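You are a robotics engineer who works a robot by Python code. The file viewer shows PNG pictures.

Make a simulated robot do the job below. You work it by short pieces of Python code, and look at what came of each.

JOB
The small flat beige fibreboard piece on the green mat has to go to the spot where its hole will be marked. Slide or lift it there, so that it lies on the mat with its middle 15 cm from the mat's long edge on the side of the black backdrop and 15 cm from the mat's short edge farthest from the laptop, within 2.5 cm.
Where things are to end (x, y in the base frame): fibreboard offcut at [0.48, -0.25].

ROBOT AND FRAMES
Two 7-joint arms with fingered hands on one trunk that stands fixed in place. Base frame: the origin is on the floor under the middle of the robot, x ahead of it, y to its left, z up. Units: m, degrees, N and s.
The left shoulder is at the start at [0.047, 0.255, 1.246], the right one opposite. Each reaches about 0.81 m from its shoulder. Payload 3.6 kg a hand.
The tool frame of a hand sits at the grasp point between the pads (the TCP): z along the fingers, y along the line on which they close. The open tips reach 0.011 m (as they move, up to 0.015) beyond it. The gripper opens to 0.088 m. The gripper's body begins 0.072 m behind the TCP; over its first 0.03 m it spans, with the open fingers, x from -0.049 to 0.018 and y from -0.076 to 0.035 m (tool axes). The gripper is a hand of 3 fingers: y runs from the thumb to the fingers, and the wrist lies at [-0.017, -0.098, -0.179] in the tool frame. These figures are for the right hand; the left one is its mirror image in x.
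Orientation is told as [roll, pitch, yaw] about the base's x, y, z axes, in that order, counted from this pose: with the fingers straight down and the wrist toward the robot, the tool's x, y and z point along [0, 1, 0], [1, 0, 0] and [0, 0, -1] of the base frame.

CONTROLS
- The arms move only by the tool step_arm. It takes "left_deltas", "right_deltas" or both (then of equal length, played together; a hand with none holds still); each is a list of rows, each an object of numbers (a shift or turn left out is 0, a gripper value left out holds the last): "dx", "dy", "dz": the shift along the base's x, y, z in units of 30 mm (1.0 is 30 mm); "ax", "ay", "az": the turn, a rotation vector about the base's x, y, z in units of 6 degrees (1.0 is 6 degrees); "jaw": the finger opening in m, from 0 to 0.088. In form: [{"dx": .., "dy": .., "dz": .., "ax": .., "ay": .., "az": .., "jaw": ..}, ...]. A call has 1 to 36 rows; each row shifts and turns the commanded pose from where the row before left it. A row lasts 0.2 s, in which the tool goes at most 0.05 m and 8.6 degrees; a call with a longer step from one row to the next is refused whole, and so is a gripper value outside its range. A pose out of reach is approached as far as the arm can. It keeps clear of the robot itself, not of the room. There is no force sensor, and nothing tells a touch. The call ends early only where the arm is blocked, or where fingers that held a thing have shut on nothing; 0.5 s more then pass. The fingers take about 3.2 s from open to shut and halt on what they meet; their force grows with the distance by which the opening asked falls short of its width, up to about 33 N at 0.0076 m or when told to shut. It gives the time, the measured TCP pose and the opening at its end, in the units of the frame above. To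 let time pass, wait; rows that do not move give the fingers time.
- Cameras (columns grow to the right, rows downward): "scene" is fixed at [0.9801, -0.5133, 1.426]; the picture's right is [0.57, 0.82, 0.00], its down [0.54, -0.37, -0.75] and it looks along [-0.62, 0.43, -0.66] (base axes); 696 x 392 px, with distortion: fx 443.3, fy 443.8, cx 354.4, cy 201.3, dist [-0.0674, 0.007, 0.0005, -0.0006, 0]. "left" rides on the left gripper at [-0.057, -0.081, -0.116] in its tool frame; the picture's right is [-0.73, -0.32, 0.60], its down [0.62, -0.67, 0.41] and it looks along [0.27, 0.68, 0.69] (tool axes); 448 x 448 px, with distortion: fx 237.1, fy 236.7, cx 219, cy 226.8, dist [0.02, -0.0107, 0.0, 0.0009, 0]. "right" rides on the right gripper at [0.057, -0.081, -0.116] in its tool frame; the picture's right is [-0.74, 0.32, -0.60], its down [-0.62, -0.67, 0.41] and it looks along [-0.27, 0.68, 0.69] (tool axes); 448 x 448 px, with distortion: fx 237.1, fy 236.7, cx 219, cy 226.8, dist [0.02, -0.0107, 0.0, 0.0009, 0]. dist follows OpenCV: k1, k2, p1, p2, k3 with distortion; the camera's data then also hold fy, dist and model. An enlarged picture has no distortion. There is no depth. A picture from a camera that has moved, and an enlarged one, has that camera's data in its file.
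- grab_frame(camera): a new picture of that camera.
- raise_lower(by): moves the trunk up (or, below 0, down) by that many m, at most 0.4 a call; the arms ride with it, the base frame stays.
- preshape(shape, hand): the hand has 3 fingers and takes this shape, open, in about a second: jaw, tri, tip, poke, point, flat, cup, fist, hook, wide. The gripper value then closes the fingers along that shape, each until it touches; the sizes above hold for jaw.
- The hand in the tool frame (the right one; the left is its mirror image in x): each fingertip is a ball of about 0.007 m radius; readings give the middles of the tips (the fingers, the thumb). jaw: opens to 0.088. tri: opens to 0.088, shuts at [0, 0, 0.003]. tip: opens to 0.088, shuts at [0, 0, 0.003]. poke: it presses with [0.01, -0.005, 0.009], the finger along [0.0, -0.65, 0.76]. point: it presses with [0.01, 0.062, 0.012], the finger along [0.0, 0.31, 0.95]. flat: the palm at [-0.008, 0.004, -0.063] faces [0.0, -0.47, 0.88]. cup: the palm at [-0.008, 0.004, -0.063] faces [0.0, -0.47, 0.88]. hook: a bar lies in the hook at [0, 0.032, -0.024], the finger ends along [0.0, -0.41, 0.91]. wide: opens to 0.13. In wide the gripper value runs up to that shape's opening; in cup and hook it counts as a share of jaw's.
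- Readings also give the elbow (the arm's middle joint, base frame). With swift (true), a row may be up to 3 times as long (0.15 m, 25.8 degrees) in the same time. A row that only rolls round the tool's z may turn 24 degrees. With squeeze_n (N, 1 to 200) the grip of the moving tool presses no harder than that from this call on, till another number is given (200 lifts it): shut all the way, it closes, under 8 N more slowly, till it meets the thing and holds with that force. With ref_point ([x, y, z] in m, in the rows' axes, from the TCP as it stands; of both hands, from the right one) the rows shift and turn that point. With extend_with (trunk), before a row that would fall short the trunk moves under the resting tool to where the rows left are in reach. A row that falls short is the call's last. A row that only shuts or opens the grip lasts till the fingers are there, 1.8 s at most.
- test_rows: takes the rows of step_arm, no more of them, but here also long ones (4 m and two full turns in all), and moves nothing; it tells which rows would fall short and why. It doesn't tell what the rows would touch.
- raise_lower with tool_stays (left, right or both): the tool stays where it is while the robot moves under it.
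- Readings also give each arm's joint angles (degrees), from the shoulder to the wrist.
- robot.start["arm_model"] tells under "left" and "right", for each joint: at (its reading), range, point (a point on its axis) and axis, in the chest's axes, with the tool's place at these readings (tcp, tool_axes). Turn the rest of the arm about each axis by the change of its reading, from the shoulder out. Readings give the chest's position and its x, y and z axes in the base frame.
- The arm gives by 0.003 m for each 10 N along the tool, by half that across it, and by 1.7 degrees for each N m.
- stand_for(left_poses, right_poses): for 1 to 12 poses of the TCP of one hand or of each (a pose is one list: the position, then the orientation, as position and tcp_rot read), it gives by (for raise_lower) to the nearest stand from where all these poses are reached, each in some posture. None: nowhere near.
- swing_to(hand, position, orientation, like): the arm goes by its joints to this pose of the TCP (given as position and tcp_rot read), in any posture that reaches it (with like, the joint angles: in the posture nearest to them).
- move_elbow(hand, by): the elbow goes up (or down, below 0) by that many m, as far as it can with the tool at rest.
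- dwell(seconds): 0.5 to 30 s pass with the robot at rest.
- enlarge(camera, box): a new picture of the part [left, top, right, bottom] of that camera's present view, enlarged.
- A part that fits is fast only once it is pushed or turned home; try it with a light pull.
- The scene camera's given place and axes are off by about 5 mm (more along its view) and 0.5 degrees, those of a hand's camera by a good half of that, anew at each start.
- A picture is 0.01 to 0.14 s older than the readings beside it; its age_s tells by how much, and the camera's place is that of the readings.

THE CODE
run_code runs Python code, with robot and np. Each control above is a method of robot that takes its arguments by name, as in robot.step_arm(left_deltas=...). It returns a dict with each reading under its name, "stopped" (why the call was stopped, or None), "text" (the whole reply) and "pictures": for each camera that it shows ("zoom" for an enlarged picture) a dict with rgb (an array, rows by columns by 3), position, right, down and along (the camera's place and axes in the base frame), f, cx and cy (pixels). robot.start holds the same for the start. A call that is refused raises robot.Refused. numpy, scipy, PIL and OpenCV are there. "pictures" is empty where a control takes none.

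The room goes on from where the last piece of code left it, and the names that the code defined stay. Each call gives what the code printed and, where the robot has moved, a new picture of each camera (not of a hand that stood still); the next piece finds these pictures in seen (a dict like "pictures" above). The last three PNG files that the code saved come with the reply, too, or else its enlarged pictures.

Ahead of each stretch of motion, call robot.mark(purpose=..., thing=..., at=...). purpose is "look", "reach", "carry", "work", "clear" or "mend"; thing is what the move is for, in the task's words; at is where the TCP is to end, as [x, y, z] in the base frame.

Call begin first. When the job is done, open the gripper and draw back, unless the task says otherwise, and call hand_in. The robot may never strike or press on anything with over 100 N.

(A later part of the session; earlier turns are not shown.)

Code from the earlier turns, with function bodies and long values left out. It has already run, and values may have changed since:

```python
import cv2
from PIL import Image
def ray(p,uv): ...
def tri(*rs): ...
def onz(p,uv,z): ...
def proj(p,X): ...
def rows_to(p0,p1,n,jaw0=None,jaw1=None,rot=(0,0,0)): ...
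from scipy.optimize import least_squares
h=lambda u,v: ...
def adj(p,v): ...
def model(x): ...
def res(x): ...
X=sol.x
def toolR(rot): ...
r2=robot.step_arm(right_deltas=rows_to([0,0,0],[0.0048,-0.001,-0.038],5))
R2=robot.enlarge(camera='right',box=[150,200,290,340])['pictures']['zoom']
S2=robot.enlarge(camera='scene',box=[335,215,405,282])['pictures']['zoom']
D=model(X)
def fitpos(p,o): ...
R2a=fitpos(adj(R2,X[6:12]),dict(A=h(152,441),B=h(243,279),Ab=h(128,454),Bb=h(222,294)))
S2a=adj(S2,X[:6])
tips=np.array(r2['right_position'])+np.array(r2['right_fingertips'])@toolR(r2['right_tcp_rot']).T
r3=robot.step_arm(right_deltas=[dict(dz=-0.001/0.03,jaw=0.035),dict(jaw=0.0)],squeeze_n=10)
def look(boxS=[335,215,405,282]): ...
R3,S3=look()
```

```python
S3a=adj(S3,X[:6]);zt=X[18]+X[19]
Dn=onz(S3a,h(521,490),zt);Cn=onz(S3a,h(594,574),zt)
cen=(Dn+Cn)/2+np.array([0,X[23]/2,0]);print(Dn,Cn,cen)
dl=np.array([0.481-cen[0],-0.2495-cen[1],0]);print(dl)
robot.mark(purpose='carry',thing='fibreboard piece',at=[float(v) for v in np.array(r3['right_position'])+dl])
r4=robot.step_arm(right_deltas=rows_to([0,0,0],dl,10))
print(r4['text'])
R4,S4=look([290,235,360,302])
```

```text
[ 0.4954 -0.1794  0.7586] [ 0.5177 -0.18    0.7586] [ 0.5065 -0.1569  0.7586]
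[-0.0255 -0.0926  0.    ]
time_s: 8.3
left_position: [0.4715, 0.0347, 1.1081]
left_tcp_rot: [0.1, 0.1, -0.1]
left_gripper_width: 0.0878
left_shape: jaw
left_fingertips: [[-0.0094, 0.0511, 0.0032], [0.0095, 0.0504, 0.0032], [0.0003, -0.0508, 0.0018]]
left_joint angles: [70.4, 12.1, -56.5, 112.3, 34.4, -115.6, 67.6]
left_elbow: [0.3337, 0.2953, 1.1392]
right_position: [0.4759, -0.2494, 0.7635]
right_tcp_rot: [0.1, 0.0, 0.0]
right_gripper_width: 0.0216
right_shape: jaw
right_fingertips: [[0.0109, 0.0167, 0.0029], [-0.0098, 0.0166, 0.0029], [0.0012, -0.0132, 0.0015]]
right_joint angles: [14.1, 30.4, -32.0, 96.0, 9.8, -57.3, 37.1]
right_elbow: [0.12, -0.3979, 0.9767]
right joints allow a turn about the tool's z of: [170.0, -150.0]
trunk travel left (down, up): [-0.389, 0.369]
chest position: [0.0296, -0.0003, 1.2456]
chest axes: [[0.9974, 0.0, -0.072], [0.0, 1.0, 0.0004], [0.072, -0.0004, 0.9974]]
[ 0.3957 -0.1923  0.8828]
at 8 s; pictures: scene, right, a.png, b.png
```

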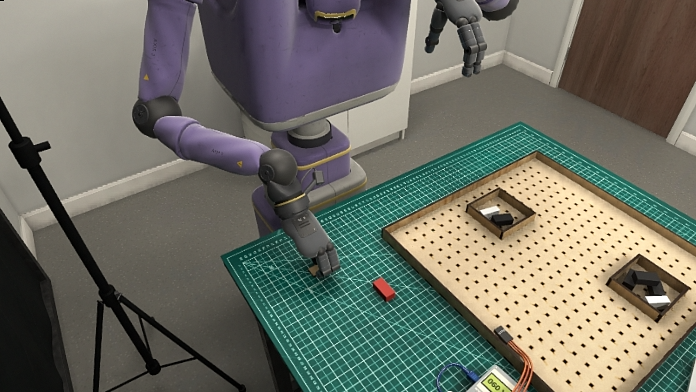

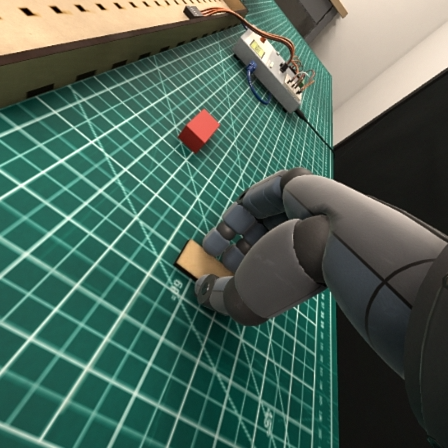

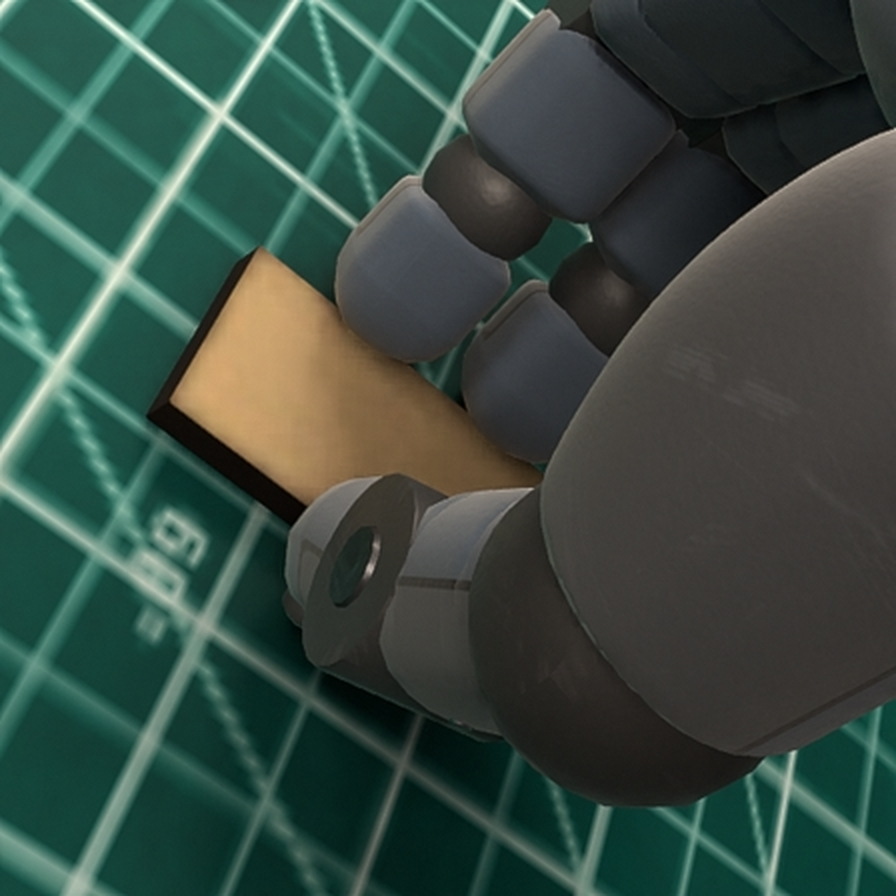

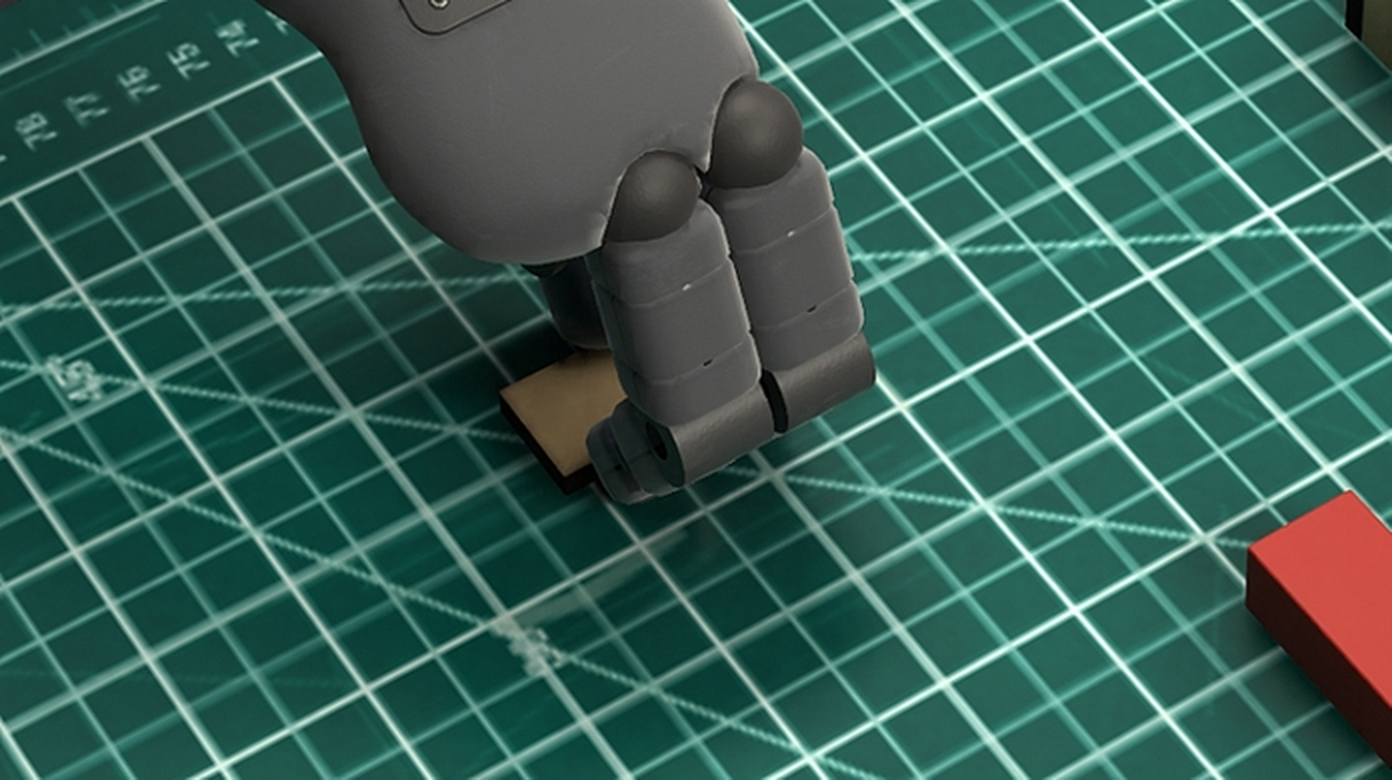

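```python
S4a=adj(S4,X[:6])
cen=(onz(S4a,h(499,390),zt)+onz(S4a,h(564,477),zt))/2+np.array([0,X[23]/2,0]);print(cen)
assert np.linalg.norm(cen[:2]-[0.48,-0.25])<0.008
robot.mark(purpose='clear',thing='fibreboard piece',at=[0.436,-0.27,0.904])
up=[]
n=8;t=np.linspace(0,1,n+1);s=t*t*(3-2*t)
path=np.stack([-0.04*s**2,-0.02*s**2,0.14*s],1)
for i in range(n):
    dd=(path[i+1]-path[i])/0.03
    up.append(dict(dx=float(dd[0]),dy=float(dd[1]),dz=float(dd[2]),jaw=float(0.042+(0.088-0.042)*t[i+1])))
up[-1]['jaw']=0.088
r5=robot.step_arm(right_deltas=[dict(jaw=0.042)]+up)
print(r5['text'])
S5=robot.enlarge(camera='scene',box=[290,235,360,302])['pictures']['zoom']
Image.fromarray(S5['rgb']).resize((1392,780),Image.LANCZOS).save('b.png')
im=S5['rgb'].astype(int)
m=((im[...,0]>140)&(im[...,0]>im[...,2]+40)&(im[...,1]>110)).astype(np.uint8)
nl,lab,st,ce=cv2.connectedComponentsWithStats(m);k=1+np.argmax(st[1:,4])
cf=onz(adj(S5,X[:6]),ce[k],zt);print('centre',cf,'from mat corner',cf-D['m0'])
```

```text
[ 0.4785 -0.2481  0.7586]
time_s: 11.3
left_position: [0.4716, 0.0344, 1.1079]
left_tcp_rot: [0.1, 0.1, -0.1]
left_gripper_width: 0.0878
left_shape: jaw
left_fingertips: [[-0.0094, 0.0511, 0.0032], [0.0095, 0.0504, 0.0032], [0.0003, -0.0508, 0.0018]]
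left_joint angles: [70.4, 12.1, -56.5, 112.3, 34.4, -115.6, 67.6]
left_elbow: [0.3337, 0.2953, 1.1392]
right_position: [0.4355, -0.2675, 0.9047]
right_tcp_rot: [0.1, 0.0, -0.1]
right_gripper_width: 0.0833
right_shape: jaw
right_fingertips: [[0.0102, 0.0511, 0.0038], [-0.0099, 0.0507, 0.0039], [0.0006, -0.0522, 0.0015]]
right_joint angles: [13.2, 42.1, -24.0, 124.5, 20.9, -79.8, 39.8]
right_elbow: [0.1133, -0.456, 1.0142]
right joints allow a turn about the tool's z of: [80.0, -230.0]
trunk travel left (down, up): [-0.389, 0.369]
chest position: [0.0304, -0.0003, 1.2459]
chest axes: [[0.9974, 0.0001, -0.0722], [0.0, 1.0, 0.0007], [0.0722, -0.0007, 0.9974]]
centre [ 0.4788 -0.2496  0.7586] from mat corner [0.1436 0.148  0.0049]
at 11 s; pictures: scene, right, b.png
```

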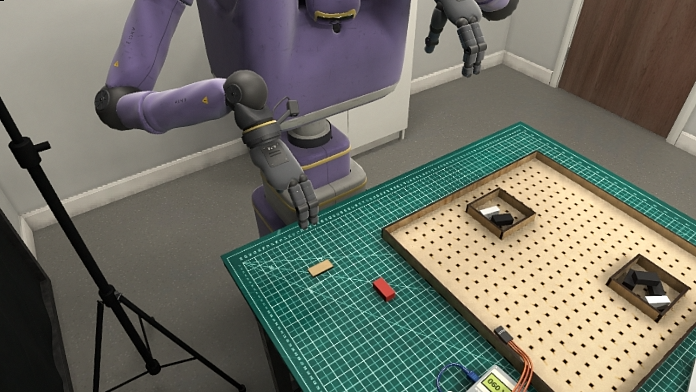

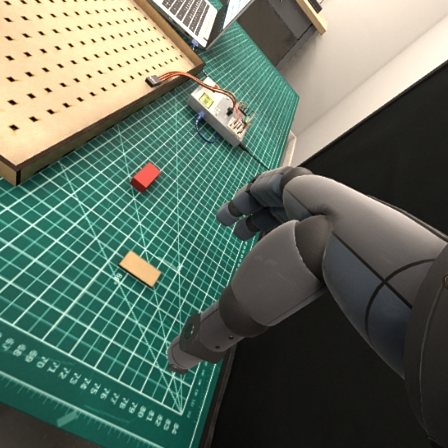

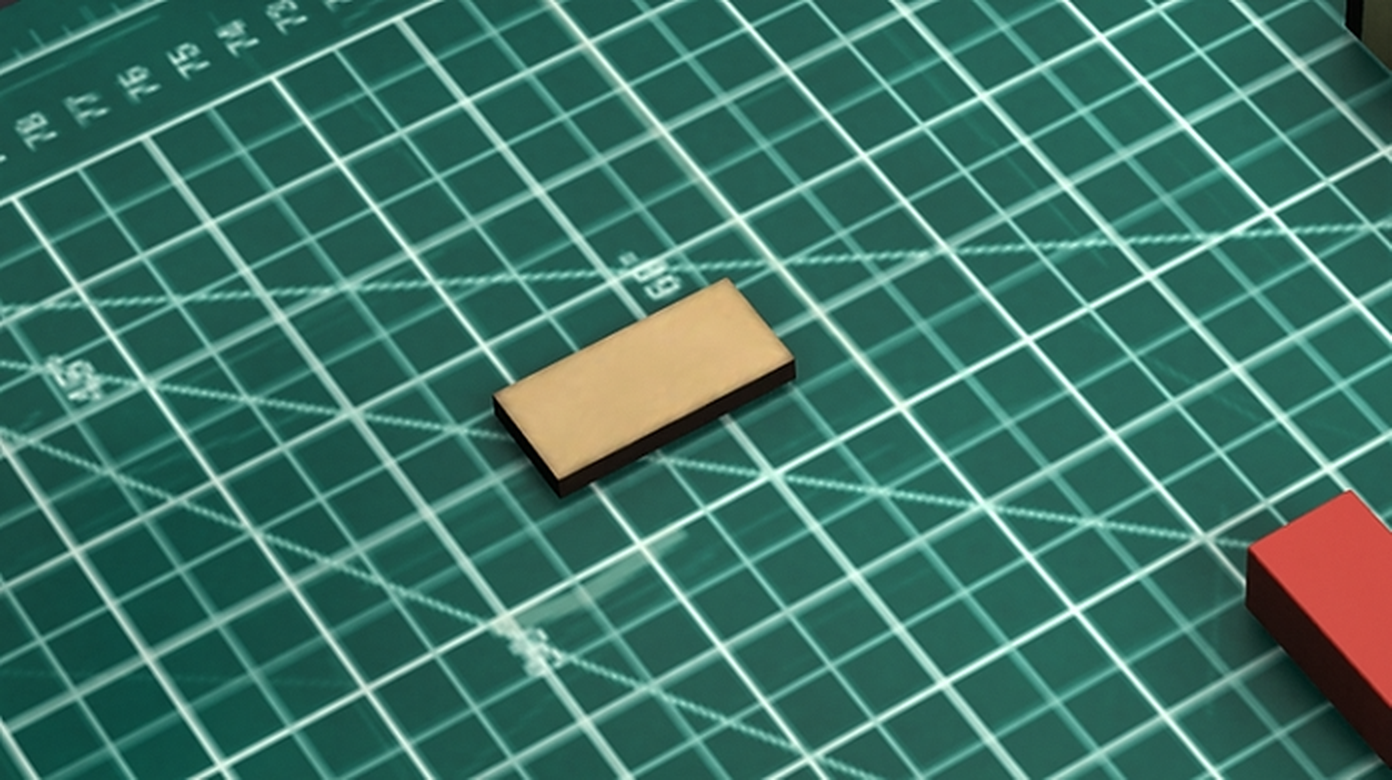

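Request:
hand_in()

```text
Handed in.
```

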